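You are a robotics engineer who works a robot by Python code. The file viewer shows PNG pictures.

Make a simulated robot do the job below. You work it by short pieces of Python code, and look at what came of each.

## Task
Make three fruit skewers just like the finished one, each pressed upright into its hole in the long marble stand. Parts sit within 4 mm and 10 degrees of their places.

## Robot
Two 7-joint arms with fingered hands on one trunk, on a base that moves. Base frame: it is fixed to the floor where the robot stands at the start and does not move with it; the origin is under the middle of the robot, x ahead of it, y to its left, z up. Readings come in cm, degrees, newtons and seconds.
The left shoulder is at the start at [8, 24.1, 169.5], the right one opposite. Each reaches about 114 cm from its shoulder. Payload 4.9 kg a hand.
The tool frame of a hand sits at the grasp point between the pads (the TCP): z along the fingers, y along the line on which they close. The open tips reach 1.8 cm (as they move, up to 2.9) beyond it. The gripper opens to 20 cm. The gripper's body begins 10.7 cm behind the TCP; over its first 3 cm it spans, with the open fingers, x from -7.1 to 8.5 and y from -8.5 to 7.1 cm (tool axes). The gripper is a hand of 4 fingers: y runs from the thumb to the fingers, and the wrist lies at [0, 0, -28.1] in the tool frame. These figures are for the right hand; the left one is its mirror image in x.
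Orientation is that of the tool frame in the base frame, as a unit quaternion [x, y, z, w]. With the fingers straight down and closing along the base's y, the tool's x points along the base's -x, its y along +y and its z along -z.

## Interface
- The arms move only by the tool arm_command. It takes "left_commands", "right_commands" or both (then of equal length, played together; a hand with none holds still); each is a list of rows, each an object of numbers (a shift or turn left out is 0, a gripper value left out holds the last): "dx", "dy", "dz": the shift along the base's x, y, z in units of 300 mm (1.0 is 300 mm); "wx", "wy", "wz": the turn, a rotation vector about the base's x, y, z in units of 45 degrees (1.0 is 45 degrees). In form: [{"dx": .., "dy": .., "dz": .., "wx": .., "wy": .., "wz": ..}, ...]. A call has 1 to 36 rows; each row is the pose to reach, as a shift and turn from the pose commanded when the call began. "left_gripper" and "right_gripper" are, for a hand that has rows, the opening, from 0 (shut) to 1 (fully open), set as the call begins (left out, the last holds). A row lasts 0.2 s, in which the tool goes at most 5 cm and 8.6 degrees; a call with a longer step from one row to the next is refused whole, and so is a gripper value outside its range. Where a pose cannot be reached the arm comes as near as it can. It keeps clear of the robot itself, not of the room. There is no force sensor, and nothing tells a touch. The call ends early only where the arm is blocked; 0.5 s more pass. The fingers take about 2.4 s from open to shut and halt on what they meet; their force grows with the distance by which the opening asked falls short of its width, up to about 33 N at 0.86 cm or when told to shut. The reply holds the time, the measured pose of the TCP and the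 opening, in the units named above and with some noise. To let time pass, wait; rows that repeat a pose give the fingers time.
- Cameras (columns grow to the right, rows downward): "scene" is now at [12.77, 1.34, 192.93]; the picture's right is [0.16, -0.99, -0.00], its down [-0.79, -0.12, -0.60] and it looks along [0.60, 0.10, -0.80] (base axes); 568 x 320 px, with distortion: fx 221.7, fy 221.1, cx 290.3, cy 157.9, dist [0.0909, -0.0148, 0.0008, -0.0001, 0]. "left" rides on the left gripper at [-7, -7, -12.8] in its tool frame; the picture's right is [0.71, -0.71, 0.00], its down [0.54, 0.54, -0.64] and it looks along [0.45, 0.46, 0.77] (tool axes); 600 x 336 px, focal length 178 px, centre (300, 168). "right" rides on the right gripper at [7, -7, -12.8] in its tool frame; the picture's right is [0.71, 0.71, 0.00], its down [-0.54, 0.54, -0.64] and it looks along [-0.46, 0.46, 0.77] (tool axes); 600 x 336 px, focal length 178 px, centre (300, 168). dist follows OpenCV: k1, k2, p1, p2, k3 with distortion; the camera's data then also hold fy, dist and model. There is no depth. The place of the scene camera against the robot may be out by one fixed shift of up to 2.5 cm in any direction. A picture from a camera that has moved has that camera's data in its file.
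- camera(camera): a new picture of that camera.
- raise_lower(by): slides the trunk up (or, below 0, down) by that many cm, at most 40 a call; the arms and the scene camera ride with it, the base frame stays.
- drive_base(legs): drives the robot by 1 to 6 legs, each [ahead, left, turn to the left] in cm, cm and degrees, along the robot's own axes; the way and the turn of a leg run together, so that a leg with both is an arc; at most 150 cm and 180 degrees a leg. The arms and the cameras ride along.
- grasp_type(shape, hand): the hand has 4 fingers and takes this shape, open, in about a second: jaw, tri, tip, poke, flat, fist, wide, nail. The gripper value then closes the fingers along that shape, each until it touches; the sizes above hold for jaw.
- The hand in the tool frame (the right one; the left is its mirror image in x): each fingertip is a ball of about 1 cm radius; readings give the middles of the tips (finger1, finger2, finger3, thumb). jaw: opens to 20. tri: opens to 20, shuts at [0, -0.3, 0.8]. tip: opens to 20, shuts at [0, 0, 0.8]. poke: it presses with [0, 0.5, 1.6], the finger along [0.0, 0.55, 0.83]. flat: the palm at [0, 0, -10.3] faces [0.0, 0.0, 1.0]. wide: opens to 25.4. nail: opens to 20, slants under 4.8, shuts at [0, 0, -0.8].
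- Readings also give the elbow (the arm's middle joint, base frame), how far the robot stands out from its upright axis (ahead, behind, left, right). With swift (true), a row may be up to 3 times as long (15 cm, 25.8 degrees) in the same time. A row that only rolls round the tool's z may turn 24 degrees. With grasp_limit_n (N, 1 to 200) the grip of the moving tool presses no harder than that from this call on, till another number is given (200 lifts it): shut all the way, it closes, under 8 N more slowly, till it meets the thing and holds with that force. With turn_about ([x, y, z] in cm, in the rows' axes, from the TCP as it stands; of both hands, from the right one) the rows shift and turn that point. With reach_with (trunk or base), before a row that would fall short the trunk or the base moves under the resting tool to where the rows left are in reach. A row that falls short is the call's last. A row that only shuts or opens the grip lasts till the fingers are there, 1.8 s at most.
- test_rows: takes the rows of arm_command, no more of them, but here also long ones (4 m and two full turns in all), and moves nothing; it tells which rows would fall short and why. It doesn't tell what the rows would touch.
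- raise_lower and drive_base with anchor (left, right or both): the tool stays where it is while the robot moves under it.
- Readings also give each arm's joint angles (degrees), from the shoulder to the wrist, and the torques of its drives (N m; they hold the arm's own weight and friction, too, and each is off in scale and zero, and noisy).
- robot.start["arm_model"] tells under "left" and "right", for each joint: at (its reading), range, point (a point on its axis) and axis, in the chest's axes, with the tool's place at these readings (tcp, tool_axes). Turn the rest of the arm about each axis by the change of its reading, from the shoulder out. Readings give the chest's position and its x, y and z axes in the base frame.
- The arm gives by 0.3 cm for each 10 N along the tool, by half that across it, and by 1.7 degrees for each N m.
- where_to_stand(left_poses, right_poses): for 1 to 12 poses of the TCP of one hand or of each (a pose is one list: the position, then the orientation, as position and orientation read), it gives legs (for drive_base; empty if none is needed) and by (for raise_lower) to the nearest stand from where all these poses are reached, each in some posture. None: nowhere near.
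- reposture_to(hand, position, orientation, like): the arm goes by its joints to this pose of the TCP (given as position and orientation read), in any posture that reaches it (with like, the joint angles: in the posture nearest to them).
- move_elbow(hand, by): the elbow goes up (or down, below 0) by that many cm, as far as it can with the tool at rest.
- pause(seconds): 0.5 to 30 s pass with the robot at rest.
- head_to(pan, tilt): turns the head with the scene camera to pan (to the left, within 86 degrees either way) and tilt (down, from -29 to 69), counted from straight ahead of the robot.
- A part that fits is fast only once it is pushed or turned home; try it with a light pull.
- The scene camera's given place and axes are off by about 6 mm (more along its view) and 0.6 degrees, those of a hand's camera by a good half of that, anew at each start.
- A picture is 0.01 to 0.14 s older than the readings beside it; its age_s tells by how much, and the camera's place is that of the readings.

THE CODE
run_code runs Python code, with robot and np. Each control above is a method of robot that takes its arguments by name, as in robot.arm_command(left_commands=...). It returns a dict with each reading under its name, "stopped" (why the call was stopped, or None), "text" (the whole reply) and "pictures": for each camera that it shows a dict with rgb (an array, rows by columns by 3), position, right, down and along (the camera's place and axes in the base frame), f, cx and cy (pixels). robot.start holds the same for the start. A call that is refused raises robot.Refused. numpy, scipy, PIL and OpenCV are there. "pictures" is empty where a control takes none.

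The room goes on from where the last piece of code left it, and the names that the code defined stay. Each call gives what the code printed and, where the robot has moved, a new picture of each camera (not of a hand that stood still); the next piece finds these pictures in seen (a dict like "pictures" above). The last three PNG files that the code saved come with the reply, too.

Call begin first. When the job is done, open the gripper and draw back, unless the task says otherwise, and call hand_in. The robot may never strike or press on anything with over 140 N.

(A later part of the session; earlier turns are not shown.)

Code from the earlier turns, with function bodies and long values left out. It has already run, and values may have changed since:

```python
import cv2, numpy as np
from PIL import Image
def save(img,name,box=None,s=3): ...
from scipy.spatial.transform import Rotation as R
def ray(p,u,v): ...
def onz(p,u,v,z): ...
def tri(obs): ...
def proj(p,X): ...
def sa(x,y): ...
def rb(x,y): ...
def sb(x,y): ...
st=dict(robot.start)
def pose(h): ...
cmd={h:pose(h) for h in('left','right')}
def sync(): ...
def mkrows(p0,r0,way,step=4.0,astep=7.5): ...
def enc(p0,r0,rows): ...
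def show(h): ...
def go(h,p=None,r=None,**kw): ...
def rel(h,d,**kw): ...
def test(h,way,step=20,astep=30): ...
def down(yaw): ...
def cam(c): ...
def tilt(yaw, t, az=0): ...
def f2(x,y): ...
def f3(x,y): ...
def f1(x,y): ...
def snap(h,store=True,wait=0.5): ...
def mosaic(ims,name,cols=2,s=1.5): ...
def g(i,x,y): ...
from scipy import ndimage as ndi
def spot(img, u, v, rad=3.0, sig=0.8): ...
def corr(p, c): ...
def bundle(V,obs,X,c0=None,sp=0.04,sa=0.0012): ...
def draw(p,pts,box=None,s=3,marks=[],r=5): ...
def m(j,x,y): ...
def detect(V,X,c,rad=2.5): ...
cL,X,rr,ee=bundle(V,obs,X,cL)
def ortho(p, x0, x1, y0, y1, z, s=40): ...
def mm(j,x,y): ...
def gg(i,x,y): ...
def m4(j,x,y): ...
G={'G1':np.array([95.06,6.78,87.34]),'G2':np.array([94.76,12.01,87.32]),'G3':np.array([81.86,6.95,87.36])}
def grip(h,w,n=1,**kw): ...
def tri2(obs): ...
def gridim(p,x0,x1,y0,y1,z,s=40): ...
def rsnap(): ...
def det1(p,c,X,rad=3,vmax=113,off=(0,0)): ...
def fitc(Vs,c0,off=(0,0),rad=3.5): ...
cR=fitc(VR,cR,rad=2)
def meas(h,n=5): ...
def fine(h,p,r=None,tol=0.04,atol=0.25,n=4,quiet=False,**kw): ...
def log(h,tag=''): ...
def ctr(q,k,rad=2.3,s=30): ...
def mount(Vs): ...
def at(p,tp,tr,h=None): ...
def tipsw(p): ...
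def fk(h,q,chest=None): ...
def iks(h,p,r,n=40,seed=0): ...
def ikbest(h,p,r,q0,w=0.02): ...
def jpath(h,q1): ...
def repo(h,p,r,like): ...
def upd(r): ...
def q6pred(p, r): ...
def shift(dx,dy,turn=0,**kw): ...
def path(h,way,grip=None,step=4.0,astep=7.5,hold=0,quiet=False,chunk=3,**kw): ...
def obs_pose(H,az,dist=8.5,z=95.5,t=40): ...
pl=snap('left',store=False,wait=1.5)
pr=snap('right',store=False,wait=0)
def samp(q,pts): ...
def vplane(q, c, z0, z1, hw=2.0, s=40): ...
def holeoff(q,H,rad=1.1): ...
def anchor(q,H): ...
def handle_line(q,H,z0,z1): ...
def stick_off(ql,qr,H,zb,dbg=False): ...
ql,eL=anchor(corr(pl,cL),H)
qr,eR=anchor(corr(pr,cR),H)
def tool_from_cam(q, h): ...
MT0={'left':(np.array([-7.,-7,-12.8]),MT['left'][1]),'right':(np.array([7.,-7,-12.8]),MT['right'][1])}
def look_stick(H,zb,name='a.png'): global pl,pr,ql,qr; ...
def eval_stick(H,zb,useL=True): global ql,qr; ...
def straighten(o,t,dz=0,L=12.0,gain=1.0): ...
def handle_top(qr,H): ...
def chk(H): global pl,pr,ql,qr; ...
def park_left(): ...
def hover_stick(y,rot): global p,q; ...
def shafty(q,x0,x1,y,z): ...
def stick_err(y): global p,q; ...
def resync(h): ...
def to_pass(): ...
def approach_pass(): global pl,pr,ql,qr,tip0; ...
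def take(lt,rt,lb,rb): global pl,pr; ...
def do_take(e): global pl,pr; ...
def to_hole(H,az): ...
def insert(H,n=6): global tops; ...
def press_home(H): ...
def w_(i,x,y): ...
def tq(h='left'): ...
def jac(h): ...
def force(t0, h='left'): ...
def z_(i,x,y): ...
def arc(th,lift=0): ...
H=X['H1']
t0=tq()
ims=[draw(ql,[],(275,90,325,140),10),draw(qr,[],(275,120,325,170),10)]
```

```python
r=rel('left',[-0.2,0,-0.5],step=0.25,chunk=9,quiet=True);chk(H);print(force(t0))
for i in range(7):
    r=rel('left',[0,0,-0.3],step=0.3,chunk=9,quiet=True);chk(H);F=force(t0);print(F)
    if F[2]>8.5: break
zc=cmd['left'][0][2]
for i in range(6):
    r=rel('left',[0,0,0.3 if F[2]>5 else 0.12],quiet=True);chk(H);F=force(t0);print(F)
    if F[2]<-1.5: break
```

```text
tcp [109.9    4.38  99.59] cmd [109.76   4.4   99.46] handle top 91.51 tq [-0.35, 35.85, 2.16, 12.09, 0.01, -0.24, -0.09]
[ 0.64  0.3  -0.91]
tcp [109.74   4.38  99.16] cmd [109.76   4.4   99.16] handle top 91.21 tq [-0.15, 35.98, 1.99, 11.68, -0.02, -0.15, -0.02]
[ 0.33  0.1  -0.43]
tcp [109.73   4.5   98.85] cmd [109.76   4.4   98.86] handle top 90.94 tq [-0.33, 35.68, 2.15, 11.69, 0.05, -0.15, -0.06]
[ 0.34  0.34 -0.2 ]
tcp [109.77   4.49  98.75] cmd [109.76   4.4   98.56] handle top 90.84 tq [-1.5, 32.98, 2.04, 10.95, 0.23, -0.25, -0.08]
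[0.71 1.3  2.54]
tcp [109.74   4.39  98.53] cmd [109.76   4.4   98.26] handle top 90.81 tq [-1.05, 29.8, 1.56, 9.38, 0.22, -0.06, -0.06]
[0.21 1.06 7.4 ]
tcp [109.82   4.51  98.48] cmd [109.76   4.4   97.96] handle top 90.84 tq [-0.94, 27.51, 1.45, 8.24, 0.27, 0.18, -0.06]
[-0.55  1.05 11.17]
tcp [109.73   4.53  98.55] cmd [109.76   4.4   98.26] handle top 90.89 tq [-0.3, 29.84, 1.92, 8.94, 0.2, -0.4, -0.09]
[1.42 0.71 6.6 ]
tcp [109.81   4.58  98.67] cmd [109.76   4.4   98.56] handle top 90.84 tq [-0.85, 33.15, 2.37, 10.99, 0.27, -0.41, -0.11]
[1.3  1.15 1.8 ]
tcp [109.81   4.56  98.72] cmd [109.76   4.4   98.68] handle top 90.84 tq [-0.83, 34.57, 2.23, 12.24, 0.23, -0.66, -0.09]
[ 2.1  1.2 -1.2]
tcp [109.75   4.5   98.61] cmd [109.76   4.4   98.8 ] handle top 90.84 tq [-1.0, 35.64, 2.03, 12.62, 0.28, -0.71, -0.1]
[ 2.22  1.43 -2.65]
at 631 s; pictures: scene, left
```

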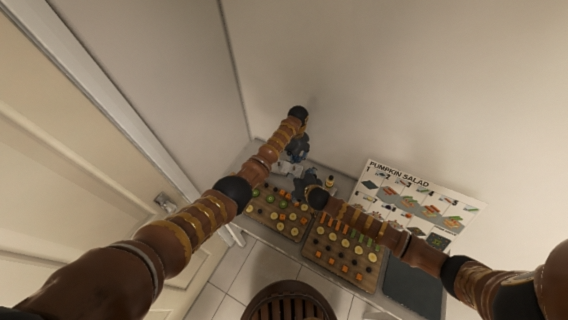

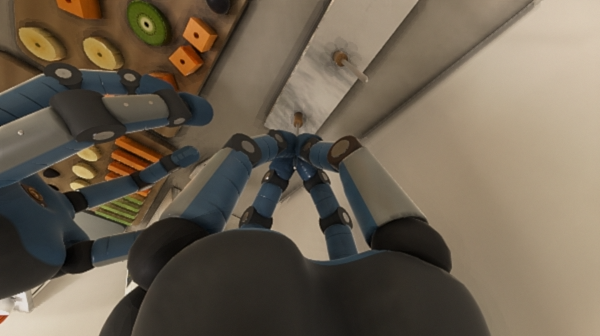

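```python
r=rel('left',[0,0,-0.3],quiet=True);grip('left',5.0,5);chk(H)
TV=[pl,pr]
r=rel('left',[0,0,5],step=2,quiet=True)
r=path('right',[([96,-10,102],tilt(0,30,45)),([88,-34,108],down(20))],step=3,astep=6,grip=3/20)
for pos,rot in [([104,12,104],down(-123)),([96,10,101],tilt(-123,35,12)),([97,3,101],tilt(-100,35,35)),([96,18,101],tilt(-145,35,-10))]:
    r=go('left',pos,rot,grip=12/20,chunk=5);TV.append(snap('left',wait=1))
HS=[X['H1'],X['H2'],X['H3']]
mosaic([draw(corr(v,cL),[h+[0,0,z] for h in HS for z in (2.48,11.6)],(190,70,410,240),4,r=3) for v in TV[2:]],'a.png',2,1)
```

```text
tcp [109.73   4.41  98.32] cmd [109.76   4.4   98.5 ] handle top 90.86 tq [-0.34, 35.28, 2.42, 12.2, 0.04, -0.12, 0.0]
right t 639.0 p [ 87.84 -34.29 107.8 ] err [-0.16 -0.29 -0.2 ] aerr [ 0.19  0.27 -0.19] w 3.0 elb [91.48, -75.18, 142.21] q [86.6, 63.4, -134.3, 138.7, 39.8, -85.3, -10.5]
left t 641.5 p [104.04  12.08 104.19] err [0.04 0.08 0.19] aerr [ 0.1   0.05 -0.03] w 11.94 elb [63.24, 2.52, 128.69] q [-12.8, 30.8, -9.0, 70.4, 4.6, -100.6, -45.6]
left t 644.0 p [ 95.89   9.94 100.92] err [-0.11 -0.06 -0.08] aerr [ 0.21  0.27 -0.08] w 11.99 elb [40.71, -5.96, 119.92] q [-8.3, -2.3, -8.0, 103.6, 3.3, -66.5, -51.5]
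left t 646.3 p [ 97.16   3.09 101.26] err [0.16 0.09 0.26] aerr [ 0.22 -0.21 -0.03] w 11.99 elb [42.17, -6.54, 120.19] q [-16.1, -0.4, -17.6, 101.6, -20.2, -72.0, -9.3]
left t 650.1 p [ 96.1   17.89 101.06] err [ 0.1  -0.11  0.06] aerr [ 0.15  0.38 -0.12] w 12.0 elb [45.25, -2.0, 120.72] q [-0.1, 5.3, -1.2, 95.3, 23.9, -74.8, -89.0]
at 651 s; pictures: scene, right, left, a.png
```

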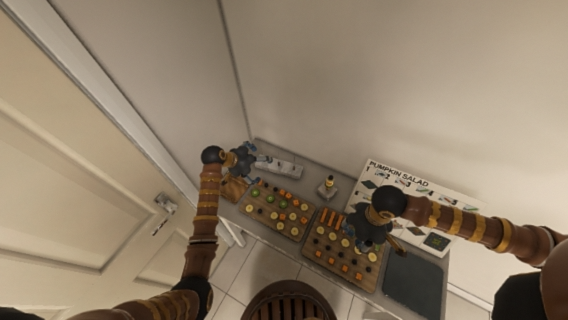

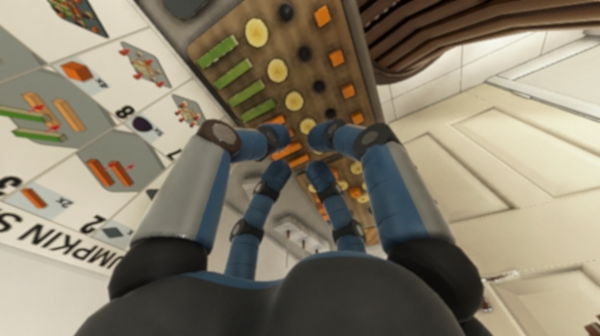

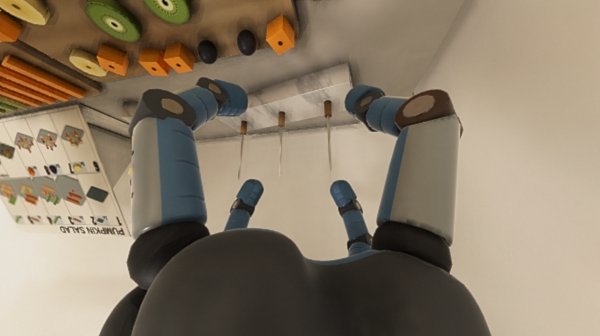

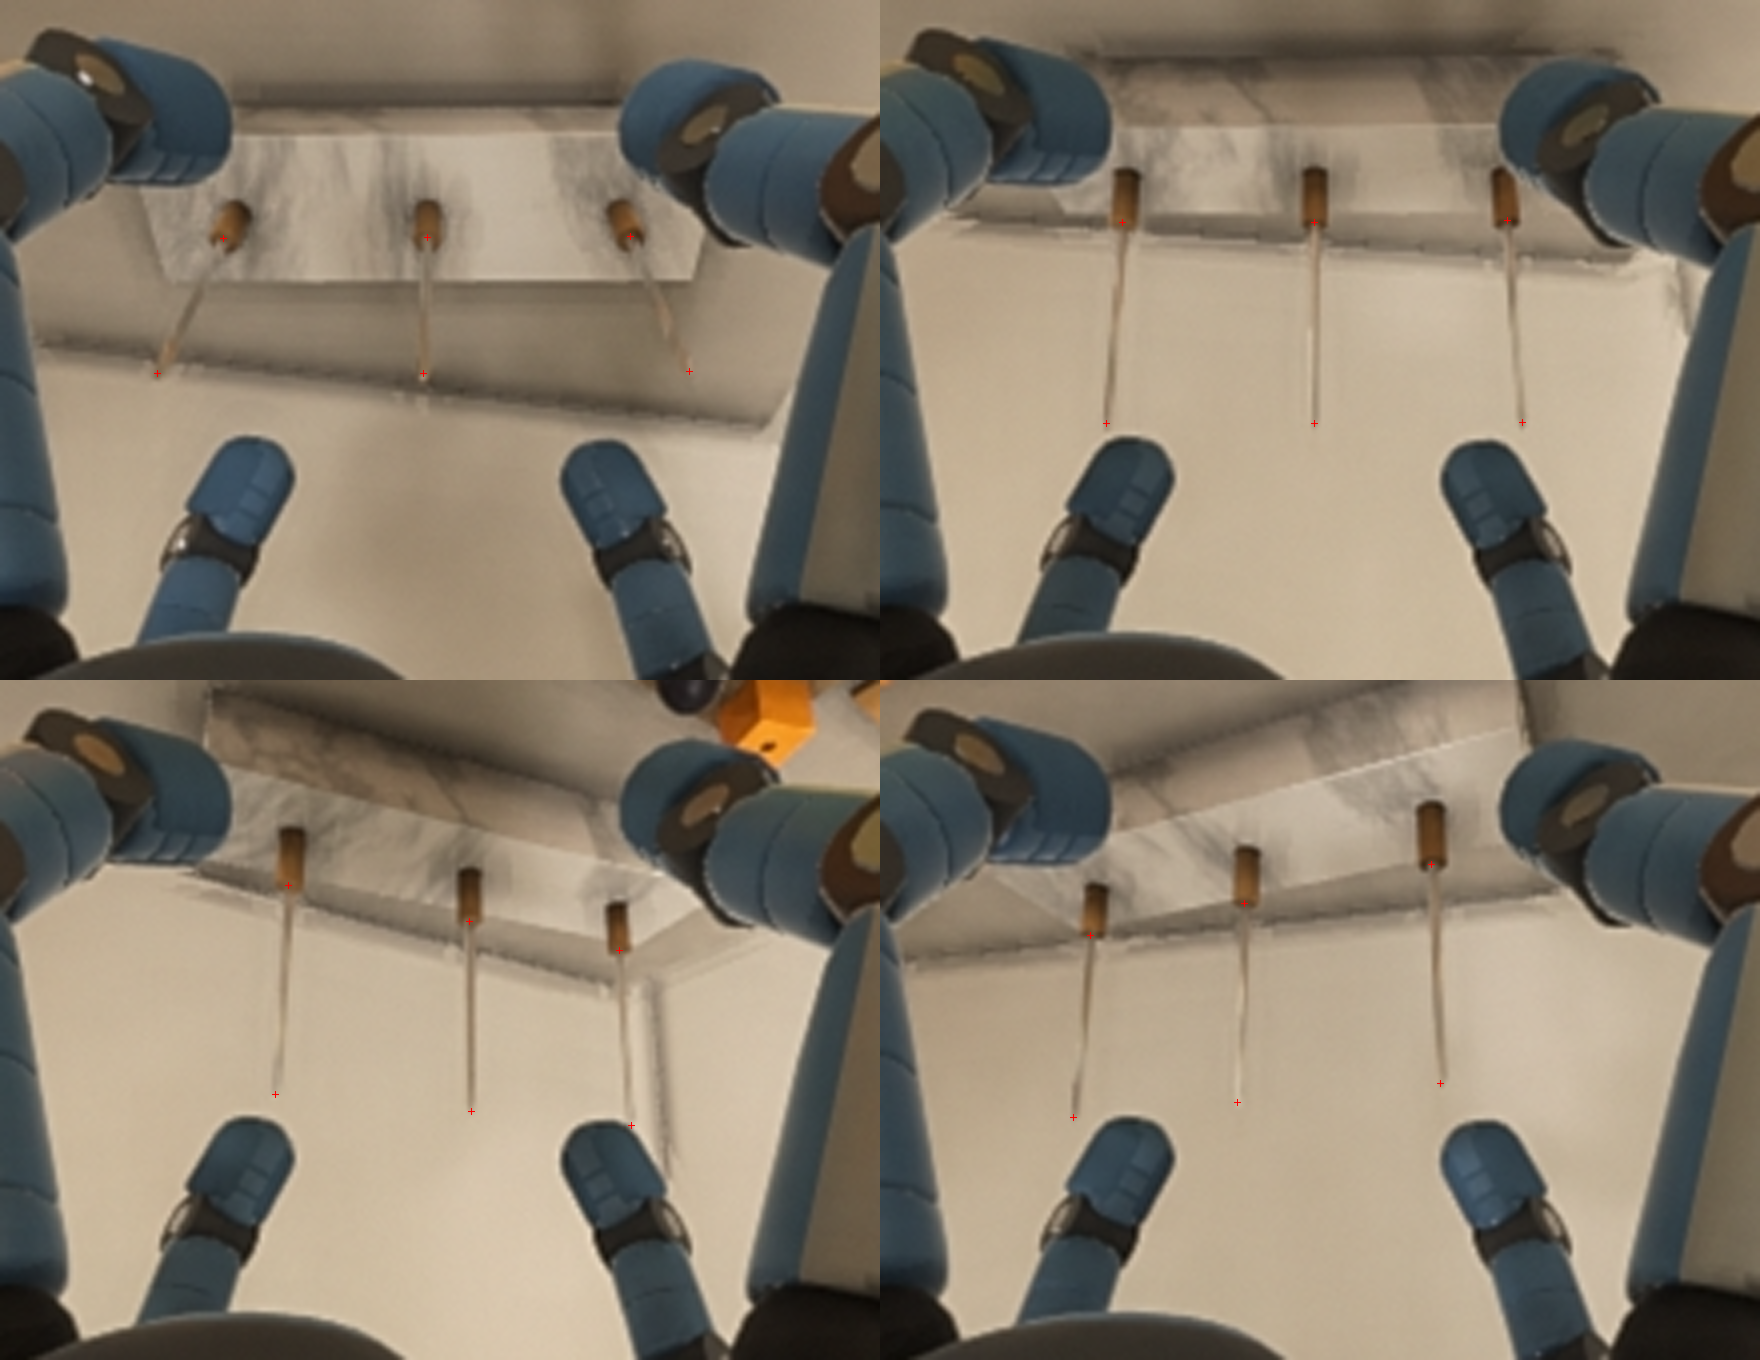

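```python
BV=[]
for pos in ([86,-6,103],[86,8,103]):
    r=go('left',pos,down(-135),grip=20/20,chunk=6);BV.append(corr(snap('left',wait=1),cL))
X['B3']=np.r_[onz(BV[0],*spot(BV[0]['rgb'],*proj(BV[0],X['B3']+[0,-0.3,0]),5,0.9)[:2],87.47)];print(X['B3'])
YAW={};SZ={}
def cubefit(q,k):
    x=X[k];s=40;rad=1.9;im=ortho(q,x[0]-rad,x[0]+rad,x[1]-rad,x[1]+rad,x[2],s).astype(float)
    g_=ndi.gaussian_filter(im[...,0],1.0);best=None
    for a in np.arange(0,90,1.0):
        for hw in np.arange(0.95,1.2,0.02):
            sc=[]
            for j in range(4):
                n=np.array([np.cos(np.radians(a+90*j)),np.sin(np.radians(a+90*j))]);t=np.array([-n[1],n[0]]);u=np.linspace(-.85,.85,15)[:,None]*t
                v=[ndi.map_coordinates(g_,(((rad-(u+n*(hw+e)))*s-.5).T),order=1).mean() for e in(-0.09,0.09)];sc.append(v[0]-v[1])
            if best is None or sum(sc)>best[0]: best=(sum(sc),a,hw)
    return best[1],best[2],im
ims=[]
for k in ['C1','C2','C3','C4','C5','C6']:
    a,hw,im=cubefit(BV[0] if k!='C6' else BV[1],k);YAW[k]=a;SZ[k]=hw;print(k,a,2*hw)
Image.fromarray(np.hstack([gridim(q,77,99,-17,19,87.5,24) for q in BV])).save('a.png')
```

```text
left t 653.4 p [ 85.77  -6.12 103.03] err [-0.23 -0.12  0.03] aerr [ 0.19 -0.17 -0.08] w 20.01 elb [45.14, -5.88, 120.44] q [-17.4, 3.5, -16.9, 107.1, 0.9, -110.0, -44.7]
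left t 655.6 p [ 85.98   8.33 103.05] err [-0.02  0.33  0.05] aerr [-0.26  0.02 -0.08] w 20.01 elb [47.15, -2.91, 120.93] q [-7.9, 6.8, -9.6, 103.3, 1.4, -109.8, -61.3]
[83.38 -0.09 87.47]
C1 81.0 2.2600000000000002
C2 22.0 2.2600000000000002
C3 42.0 2.2600000000000002
C4 79.0 2.22
C5 3.0 2.2600000000000002
C6 22.0 2.2600000000000002
at 657 s; pictures: scene, left, a.png
```

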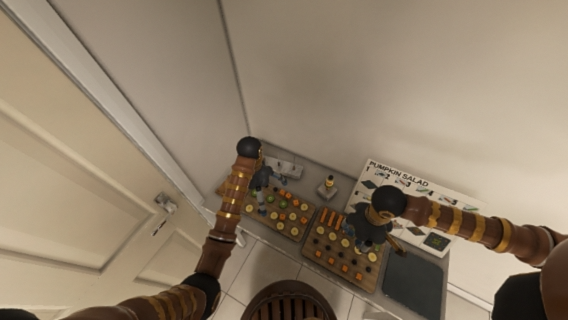

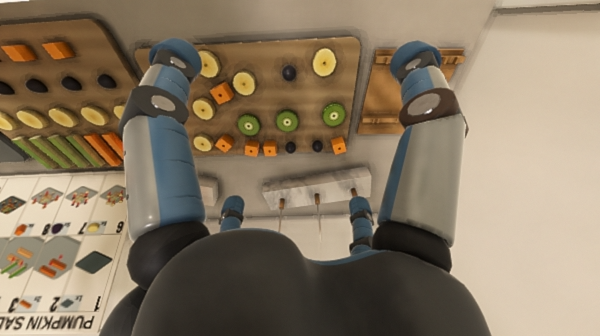

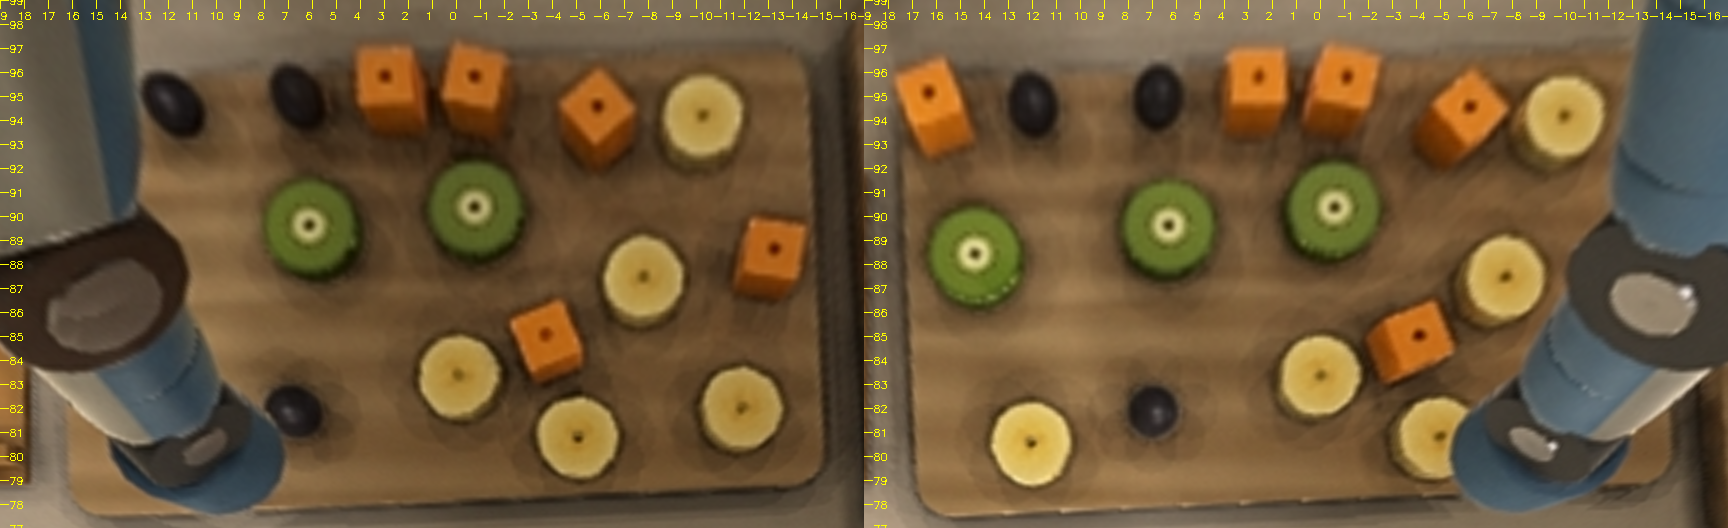

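```python
ZB=86.22
PC={k:X[k].copy() for k in X if k[0] in 'BKC'}
for k,v in G.items(): PC[k]=np.r_[v[:2],88.8]
RAD={'K':2.0,'B':1.65,'G':1.05,'C':1.1};HT={'K':1.1,'B':1.27,'C':2.2,'G':2.6}
def sdist(k,pts):
    d=pts-PC[k][:2]
    if k[0]!='C': return np.linalg.norm(d,axis=1)-RAD[k[0]]
    a=np.radians(YAW[k]);l=np.abs(np.c_[d@[np.cos(a),np.sin(a)],d@[-np.sin(a),np.cos(a)]])-1.1
    return np.linalg.norm(np.maximum(l,0),axis=1)+np.minimum(l.max(1),0)
def plan(k,maxmis=22,margin=0.4):
    best=None
    for yaw in np.arange(-180,-90,2.0):
        mis=0 if k[0]!='C' else abs((yaw-YAW[k]+45)%90-45)
        if mis>maxmis: continue
        dirs=np.array([[np.cos(np.radians(yaw+90*j)),np.sin(np.radians(yaw+90*j))] for j in range(4)])
        a=RAD[k[0]]+1
        while sdist(k,PC[k][:2]+dirs*a).min()<1+margin: a+=0.02
        cl=9
        for o in PC:
            if o==k: continue
            ext={'K':0.2,'B':0.3,'C':0.7,'G':0.5}[o[0]]
            pts=np.vstack([PC[k][:2]+dirs*(a+e) for e in (-0.4,0,ext)])
            cl=min(cl,sdist(o,pts).min()-1.1-(0.2 if o[0]=='G' else 0))
        sc=min(cl,0.6)-0.012*mis-0.001*abs(yaw+135)
        if best is None or sc>best[0]: best=(sc,yaw,2*(a-1),cl,mis)
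    return best[1:]
for k in PC: print(k,np.round(plan(k),2),end='; ')
def hole_px(q,x,k,rad=4):
    u,v=proj(q,x);dist=(x-q['position'])@q['along'];return spot(q['rgb'],u,v,rad,0.24*177.6/dist*0.62)
def hover(k,maxmis=22,margin=0.4):
    global pk
    yaw,w,cl,mis=plan(k,maxmis,margin);x=PC[k];rot=down(yaw)
    if cmd['left'][0][2]<94: rel('left',[0,0,96-cmd['left'][0][2]],quiet=True)
    go('left',[x[0],x[1],97],rot,grip=w/20,chunk=6,quiet=True)
    go('left',[x[0],x[1],91.8],step=2,chunk=6,quiet=True)
    p=snap('left',store=False,wait=1.0);q=corr(p,cL);tp,tr=tool_from_cam(q,'left')
    pk=dict(k=k,yaw=yaw,w=w,q0=q)
    if k[0]!='G':
        s=hole_px(q,x,k);c=onz(q,s[0],s[1],x[2])
    else: c=grape_xy(q,x)
    zt=tr.apply([0,0,1]);aim=tp+zt*(87.3-tp[2])/zt[2];e=(c-aim)*[1,1,0]
    print(k,'yaw',yaw,'w %.2f clear %.2f mis %d'%(w,cl,mis),'seen-map',(c-x)[:2],'err',e[:2],'z',tp[2].round(2),p['tp'][2])
    pk['c']=c;pk['dz']=(tp[2]+p['tp'][2])/2-cmd['left'][0][2]
    return e
e=hover('C3')
Image.fromarray(draw(pk['q0'],[pk['c']],(240,90,360,200),6)).save('a.png')
```

```text
B1 [-136.      4.14    0.75    0.  ]; B2 [-130.      4.14   -0.39    0.  ]; B3 [-106.      4.1    -0.37    0.  ]; B4 [-110.      4.14    0.12    0.  ]; B5 [-136.      4.14    0.69    0.  ]; B6 [-132.      4.14    0.71    0.  ]; C1 [-118.      3.32    0.64   19.  ]; C2 [-136.      3.4    -1.08   22.  ]; C3 [-134.      3.04    0.28    4.  ]; C4 [-122.      3.36   -0.73   21.  ]; C5 [-156.      3.36   -0.92   21.  ]; C6 [-136.      3.4     0.36   22.  ]; K1 [-126.      4.84    0.08    0.  ]; K2 [-140.      4.84    0.65    0.  ]; K3 [-136.      4.84    0.63    0.  ]; G1 [-132.      2.94    0.2     0.  ]; G2 [-132.      2.94    0.35    0.  ]; G3 [-132.      2.94    0.62    0.  ]; C3 yaw -134.0 w 3.04 clear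 0.28 mis 4 seen-map [0.14 0.01] err [ 0.   -0.17] z 91.58 91.6
at 661 s; pictures: scene, left, a.png
```

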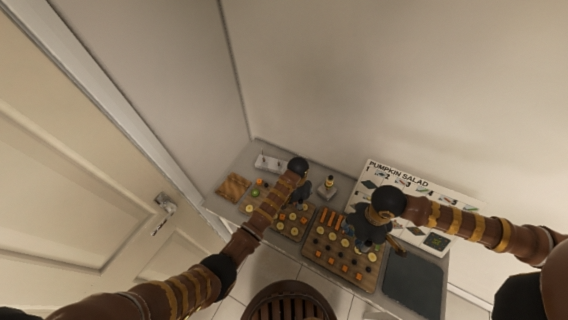

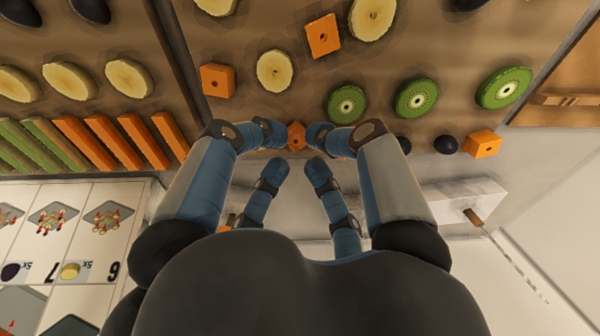

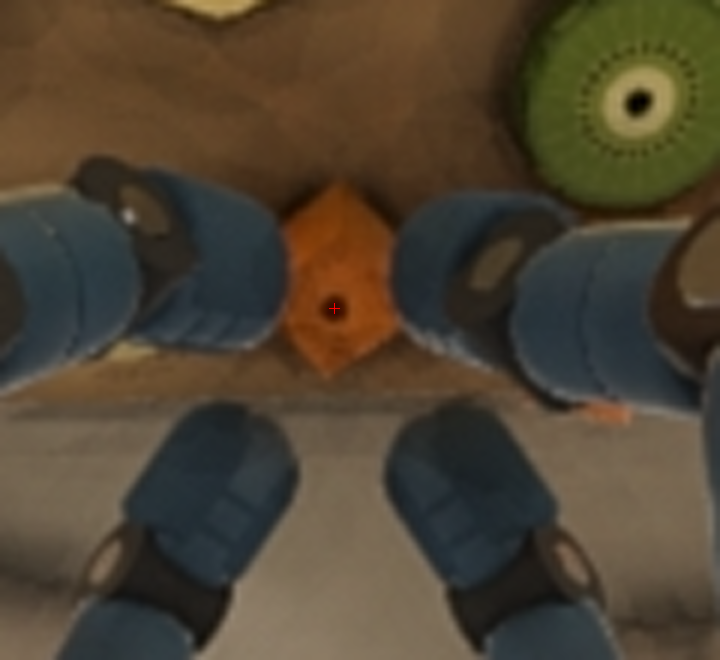

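```python
def held_hole(p,k,ztop):
    q=at(p,np.zeros(3),R.identity(),'left') if 0 else None
    q=dict(p);q['position']=MT0['left'][0].copy();M=MT0['left'][1].as_matrix();q['right'],q['down'],q['along']=M.T;q=corr(q,cL)
    u,v=proj(q,[0,0,ztop]);s=spot(p['rgb'],u,v,4,1.5)
    return (None if s is None else onz(q,s[0],s[1],ztop)),q
def grasp(e,zball,lim=4,touch=False):
    k=pk['k'];zc=zball+0.8-pk['dz']
    go('left',np.r_[cmd['left'][0][:2]+e[:2]*0.8,zc+1.2],step=1.0,chunk=9,quiet=True);upd(robot.pause(seconds=0.5));t0=tq()
    go('left',np.r_[cmd['left'][0][:2],zc+0.3],step=0.45,chunk=9,quiet=True);F=force(t0)
    if F[2]>3.5: print('early touch',F);raise RuntimeError('early touch')
    rel('left',[0,0,-0.3],quiet=True);F=force(t0)
    if touch:
        for i in range(4):
            if F[2]>1.8: break
            rel('left',[0,0,-0.1],quiet=True);F=force(t0)
    p0=snap('left',store=False);z0=(p0['tp'][2]+tool_from_cam(corr(p0,cL),'left')[0][2])/2
    grip('left',0,6,grasp_limit_n=lim);p1=snap('left',store=False)
    rel('left',[0,0,1.6],step=0.4,chunk=9,quiet=True);p2=snap('left',store=False)
    pk['ztop']=z0-(ZB+HT[k[0]]);pk['zbot']=z0-ZB
    hh,q=held_hole(p2,k,pk['ztop']);pk['hole']=hh
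    print('F',F,'z0 %.2f'%z0,'w',p1['w'],p2['w'],'tips mean',p2['tips'].mean(0),'hole',hh)
    pk['ims']=[draw(q|{'rgb':p['rgb']},[[0,0,pk['ztop']]],(255,115,345,195),5) for p in (p0,p1,p2)]
    return p2
p=grasp(e,87.35);print(p['tips']);mosaic(pk['ims'],'a.png',3,1)
```

```text
F [ 0.19  0.03 -0.31] z0 88.47 w 1.84 1.85 tips mean [0.07 0.   0.81] hole [0.08 0.   0.05]
[[-1.74  0.02  0.81]
 [ 0.05  1.88  0.79]
 [ 1.99  0.02  0.81]
 [-0.01 -1.91  0.83]]
at 668 s; pictures: scene, left, a.png
```

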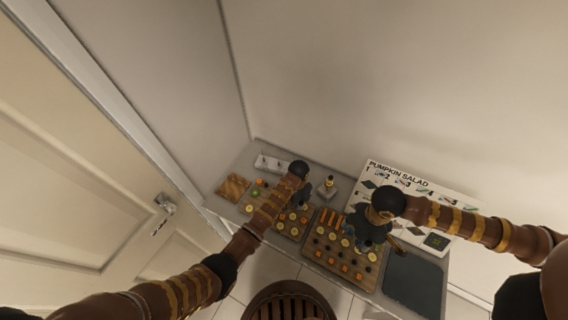

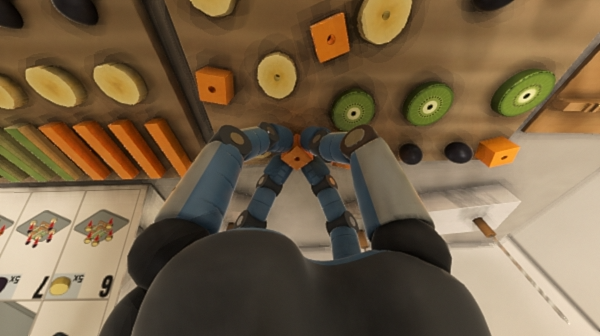

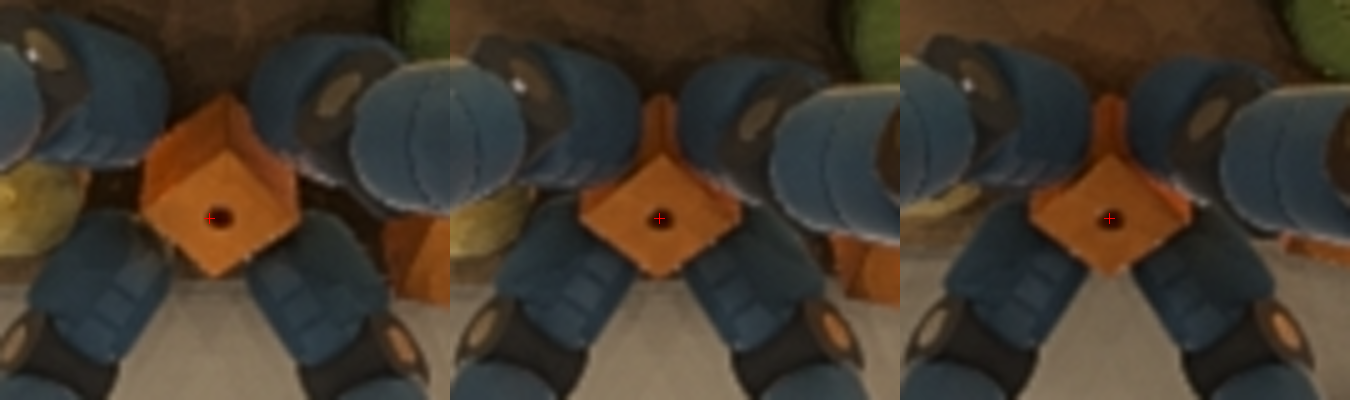

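```python
ZT=100.0
def carry(H,yaw):
    p=cmd['left'][0];zh=ZT+pk['zbot']+1.6
    go('left',[p[0],p[1],97],step=2.5,chunk=6,quiet=True)
    mid=np.array([97.,(p[1]+H[1])/2,zh]) if p[0]<97 else np.r_[p[:2],zh]
    path('left',[(mid,down((yaw+pk['yaw'])/2)),([H[0],H[1],zh],down(yaw))],step=2.5,astep=6,chunk=6,quiet=True)
def aim_err(H,wait=0.8):
    global pl,ql
    pl=snap('left',store=False,wait=wait);ql=corr(pl,cL);tp,tr=tool_from_cam(ql,'left')
    hh,_=held_hole(pl,pk['k'],pk['ztop']) if pk['k'][0]!='G' else (pk['hole'],0)
    b=np.r_[hh[:2],pk['zbot']]
    c1=tp+tr.apply(b);c2=pl['tp']+pl['tr'].apply(b)
    return c1-[H[0],H[1],ZT],c2-[H[0],H[1],ZT],hh
H=X['H2'];carry(H,-163)
op,orr=obs_pose(H,62,13.5,98)
r=path('right',[([op[0]-6,op[1]-12,105],tilt(17,25,62)),(op,orr)],step=3,astep=6,grip=9/20)
r=rel('left',[0,0,-1.0],step=0.5,quiet=True);print(aim_err(H))
pr=snap('right',store=False,wait=0);qr=corr(pr,cR)
mosaic([draw(ql,[H+[0,0,2.48],H+[0,0,11.63]],(250,80,350,190),7),draw(qr,[H+[0,0,2.48],H+[0,0,11.63]],(250,110,350,220),7)],'a.png',2,1)
```

```text
right t 675.8 p [101.77   0.4   97.91] err [ 0.32 -0.3  -0.09] aerr [-0.12  0.18  0.4 ] w 9.04 elb [88.37, -56.25, 127.37] q [66.1, 35.7, -116.9, 100.9, 11.0, -48.3, -12.3]
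(array([0.21, 0.05, 0.54]), array([0.14, 0.06, 0.6 ]), array([0.02, 0.05, 0.05]))
at 678 s; pictures: scene, right, left, a.png
```

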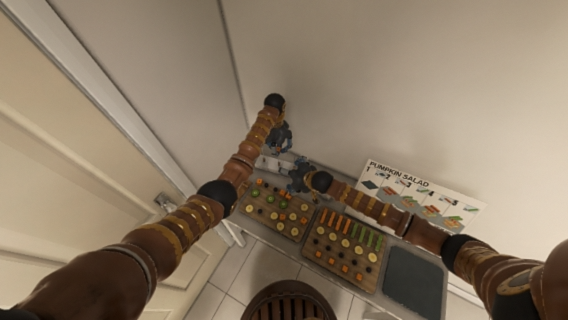

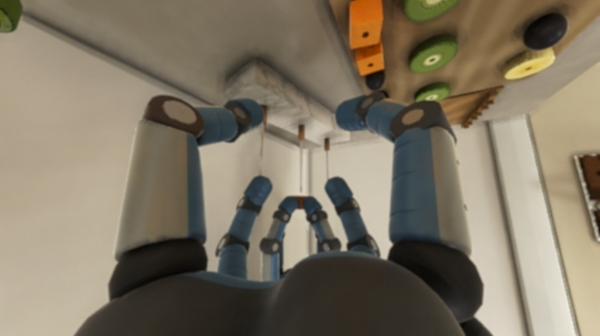

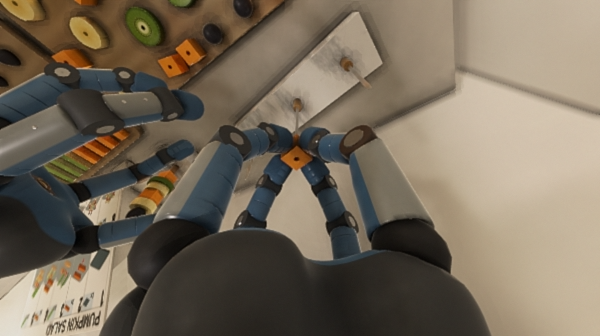

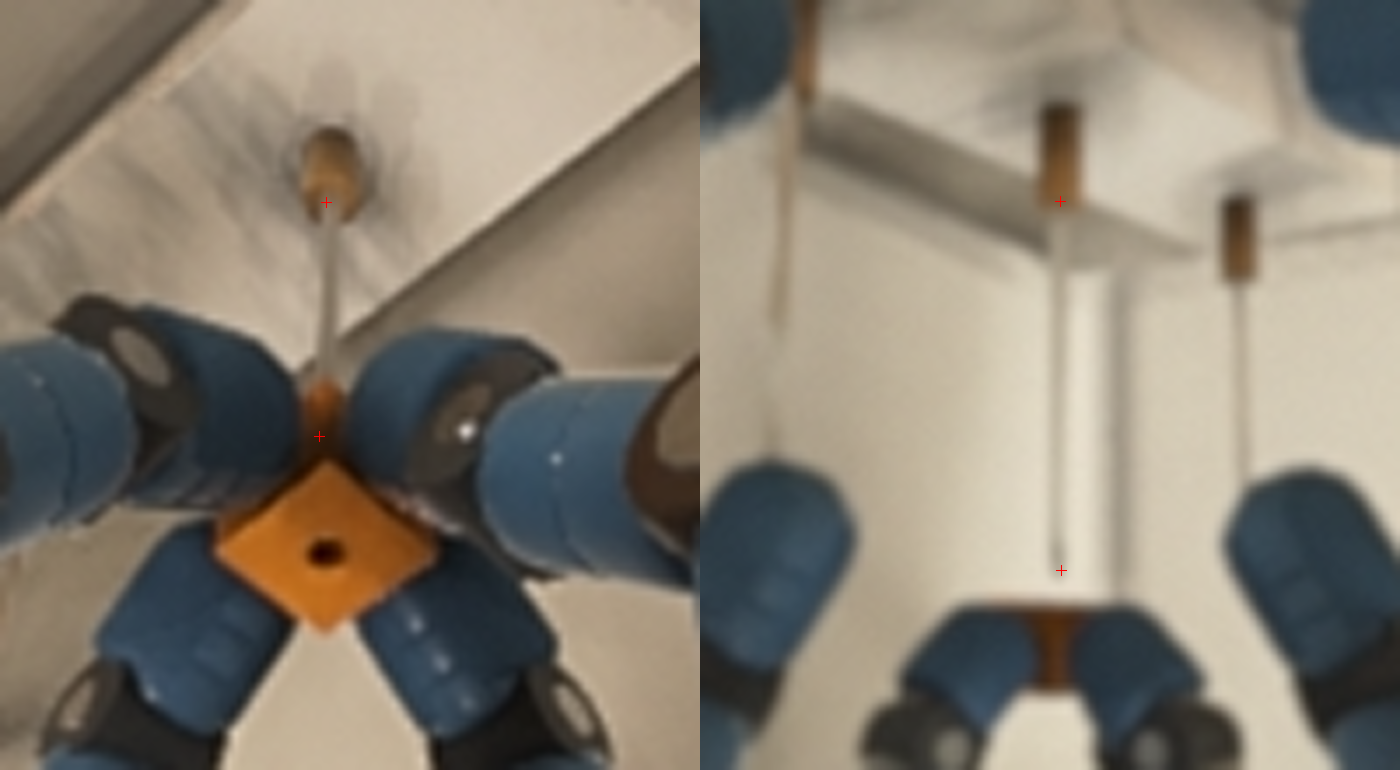

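```python
def centre(H,gap=0.35,n=4,off=(0,0)):
    for i in range(n):
        a,b,hh=aim_err(H,0.5);e=0.6*a+0.4*b-np.r_[off,gap]
        if np.abs(e[:2]).max()<0.09 and abs(e[2])<0.2 and i>0: break
        rel('left',-e*np.array([0.75,0.75,0.8]),quiet=True)
    print('centred',i,e,hh);return e
e=centre(H);t0=tq()
for i in range(4):
    rel('left',[0,0,-0.3],step=0.15,chunk=9,quiet=True);F=force(t0);print(cmd['left'][0],F)
    if F[2]>3: break
print(aim_err(H));pr=snap('right',store=False,wait=0);qr=corr(pr,cR)
mosaic([draw(ql,[],(260,120,340,190),8),draw(qr,[],(260,160,340,230),8)],'a.png',2,1)
```

```text
centred 3 [-0.03  0.02 -0.08] [0.03 0.06 0.05]
[107.74  12.67 102.24] [ 0.26 -0.07 -1.54]
[107.74  12.67 101.94] [0.55 0.2  0.45]
[107.74  12.67 101.64] [ 0.49  0.29 -0.52]
[107.74  12.67 101.34] [1.73 1.91 0.16]
(array([-0.08, -0.1 , -0.89]), array([-0.14, -0.13, -0.96]), array([0.01, 0.04, 0.05]))
at 686 s; pictures: scene, left, a.png
```

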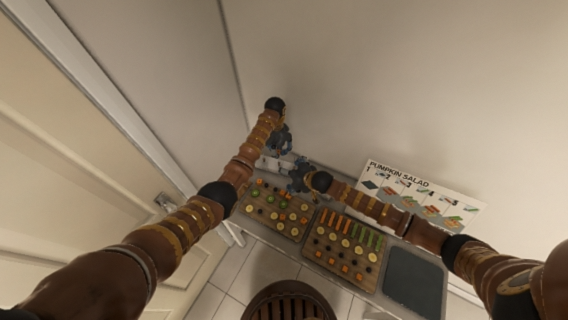

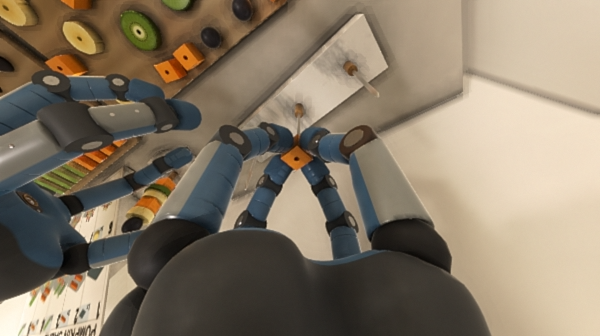

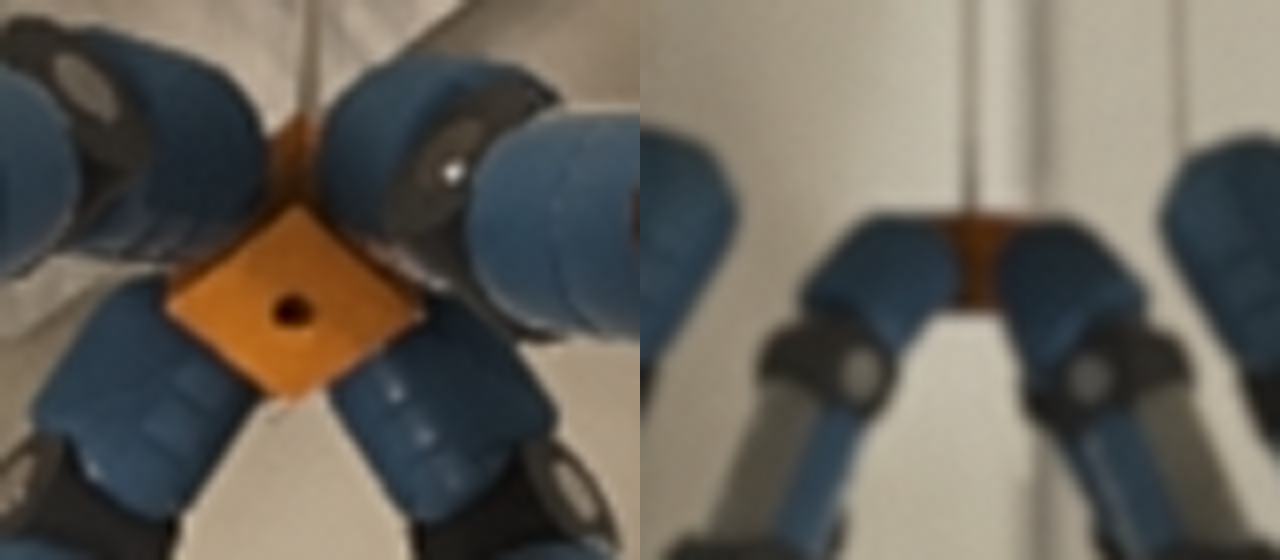

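```python
def slide(zseat,t0,verbose=True):
    # t0: free torques at the top; gravity changes little over the way
    F=force(t0);log_=[]
    while True:
        zb=st['left_position'][2]-pk['zbot'];left=zb-zseat
        d=0.9 if left>1.3 else (0.4 if left>0.6 else 0.2)
        lat=np.clip(F[:2]*0.03*(np.abs(F[:2])>0.8),-0.08,0.08)
        rel('left',np.r_[lat,-d],step=0.45,chunk=9,quiet=True);F=force(t0)
        log_.append(np.r_[st['left_position'][2]-pk['zbot'],F])
        if F[2]>7 or len(log_)>24 or np.abs(F[:2]).max()>7: break
    if verbose: print(np.array(log_).T.round(1))
    return log_
lg=slide(90.85,t0)
pl=snap('left',store=False);pr=snap('right',store=False,wait=0);ql,qr=corr(pl,cL),corr(pr,cR)
mosaic([draw(ql,[],(250,110,350,230),6),draw(qr,[H+[0,0,2.48]],(250,110,350,230),6)],'a.png',2,1)
```

```text
[[98.1 97.4 96.5 95.6 94.7 93.9 92.9 91.9 91.5 91.1 90.7 90.9 90.9 90.7]
 [ 0.3 -0.1 -0.   0.4  0.1  0.5 -1.9  0.7  0.1  0.5  0.7 -1.1  0.6 -0.9]
 [ 0.6  0.4  0.2 -0.2  0.1 -0.4 -1.6 -0.  -0.2 -0.5 -0.  -0.  -0.4  0.2]
 [-0.4 -0.9 -0.9 -0.9 -0.9 -0.7 -0.4 -0.8 -1.5 -0.9 -0.5  3.6  5.6  7. ]]
at 695 s; pictures: scene, left, a.png
```

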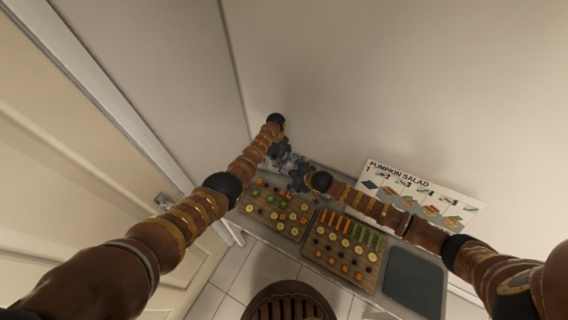

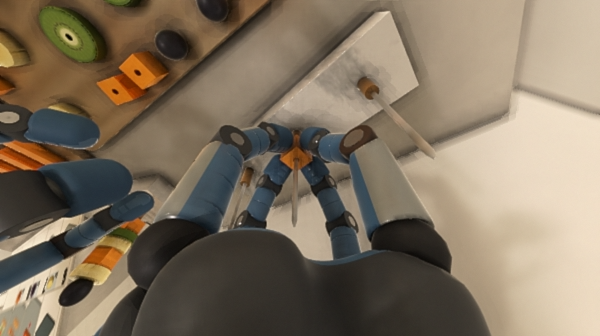

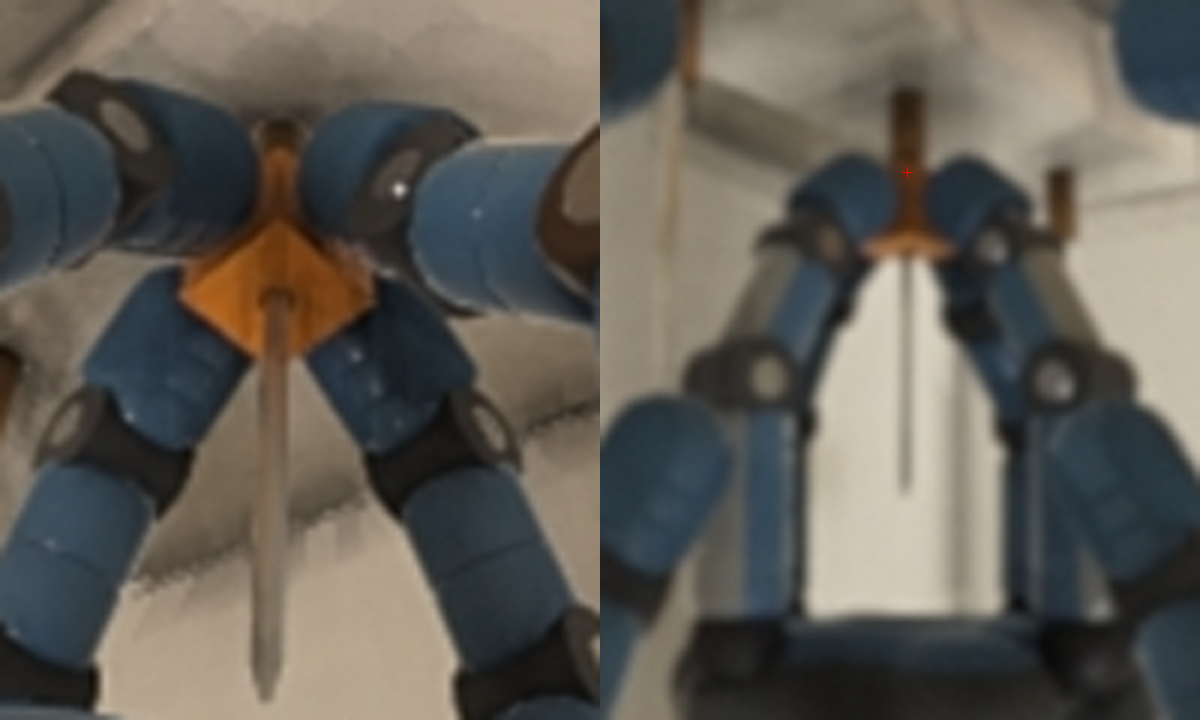

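```python
for d in (0.25,0.15,0.12,0.12,0.12,0.12):
    rel('left',[0,0,d],quiet=True);F=force(t0);p=snap('left',store=False,wait=0);hh,_=held_hole(p,'C',pk['ztop'])
    print(cmd['left'][0][2].round(2),st['left_position'][2],F)
    if F[2]<-2.6: break
```

```text
92.79 93.0 [-0.35 -0.88  3.1 ]
92.94 93.06 [ 1.06 -0.06  0.9 ]
93.06 93.19 [ 1.17 -0.06 -1.03]
93.18 93.19 [ 0.09 -0.12 -1.48]
93.3 93.32 [ 1.31  0.38 -0.84]
93.42 93.49 [ 2.07  0.21 -1.59]
at 698 s; pictures: scene, left
```

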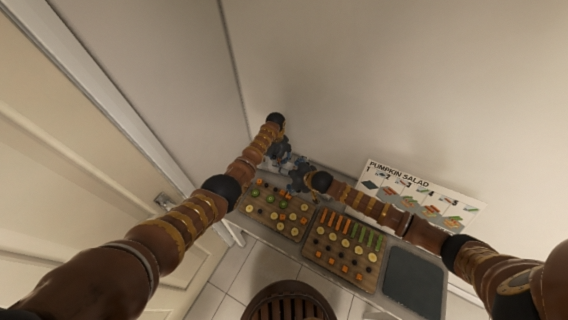

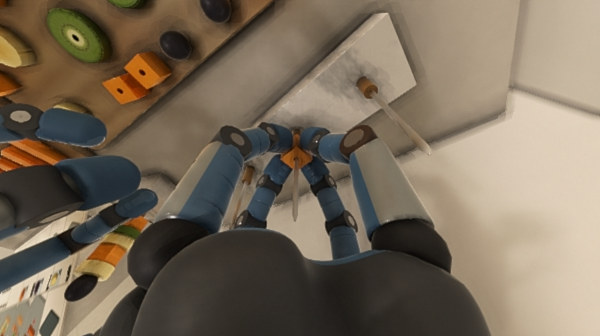

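```python
def release(H):
    k=pk['k'];w=2*RAD[k[0]]+(1.2 if k[0]=='C' else 0.9)
    grip('left',w,4)
    go('left',[cmd['left'][0][0],cmd['left'][0][1],max(103.2,cmd['left'][0][2]+3)],step=1.5,chunk=9,quiet=True)
    PC.pop(k)
for i in range(4):
    rel('left',[-0.02,0,-0.25],quiet=True);F=force(t0)
    if F[2]>3: break
print(F);release(H)
pl=snap('left',store=False);pr=snap('right',store=False,wait=0);ql,qr=corr(pl,cL),corr(pr,cR)
def ruler(q,H,z0=87,z1=103,s=30):
    im=vplane(q,H,z0,z1,3,s)[0].clip(0,255).astype(np.uint8).copy()
    for z in (90.85,93.05,94.15,95.42,97.62,98.89,101.5): cv2.line(im,(0,int((z1-z)*s)),(22,int((z1-z)*s)),(255,0,0),1)
    return im
Image.fromarray(np.hstack([ruler(qr,H),ruler(ql,H)])).save('a.png')
r=path('right',[([95,-12,104],tilt(17,25,62)),([88,-36,108],down(20))],step=3,astep=6,grip=3/20)
```

```text
[-0.49  0.65  5.91]
right t 707.6 p [ 88.1  -36.23 107.54] err [ 0.1  -0.23 -0.46] aerr [ 0.19  0.27 -0.19] w 2.99 elb [90.67, -76.95, 143.93] q [88.6, 65.7, -135.6, 139.0, 40.0, -83.2, -11.7]
at 708 s; pictures: scene, right, left, a.png
```

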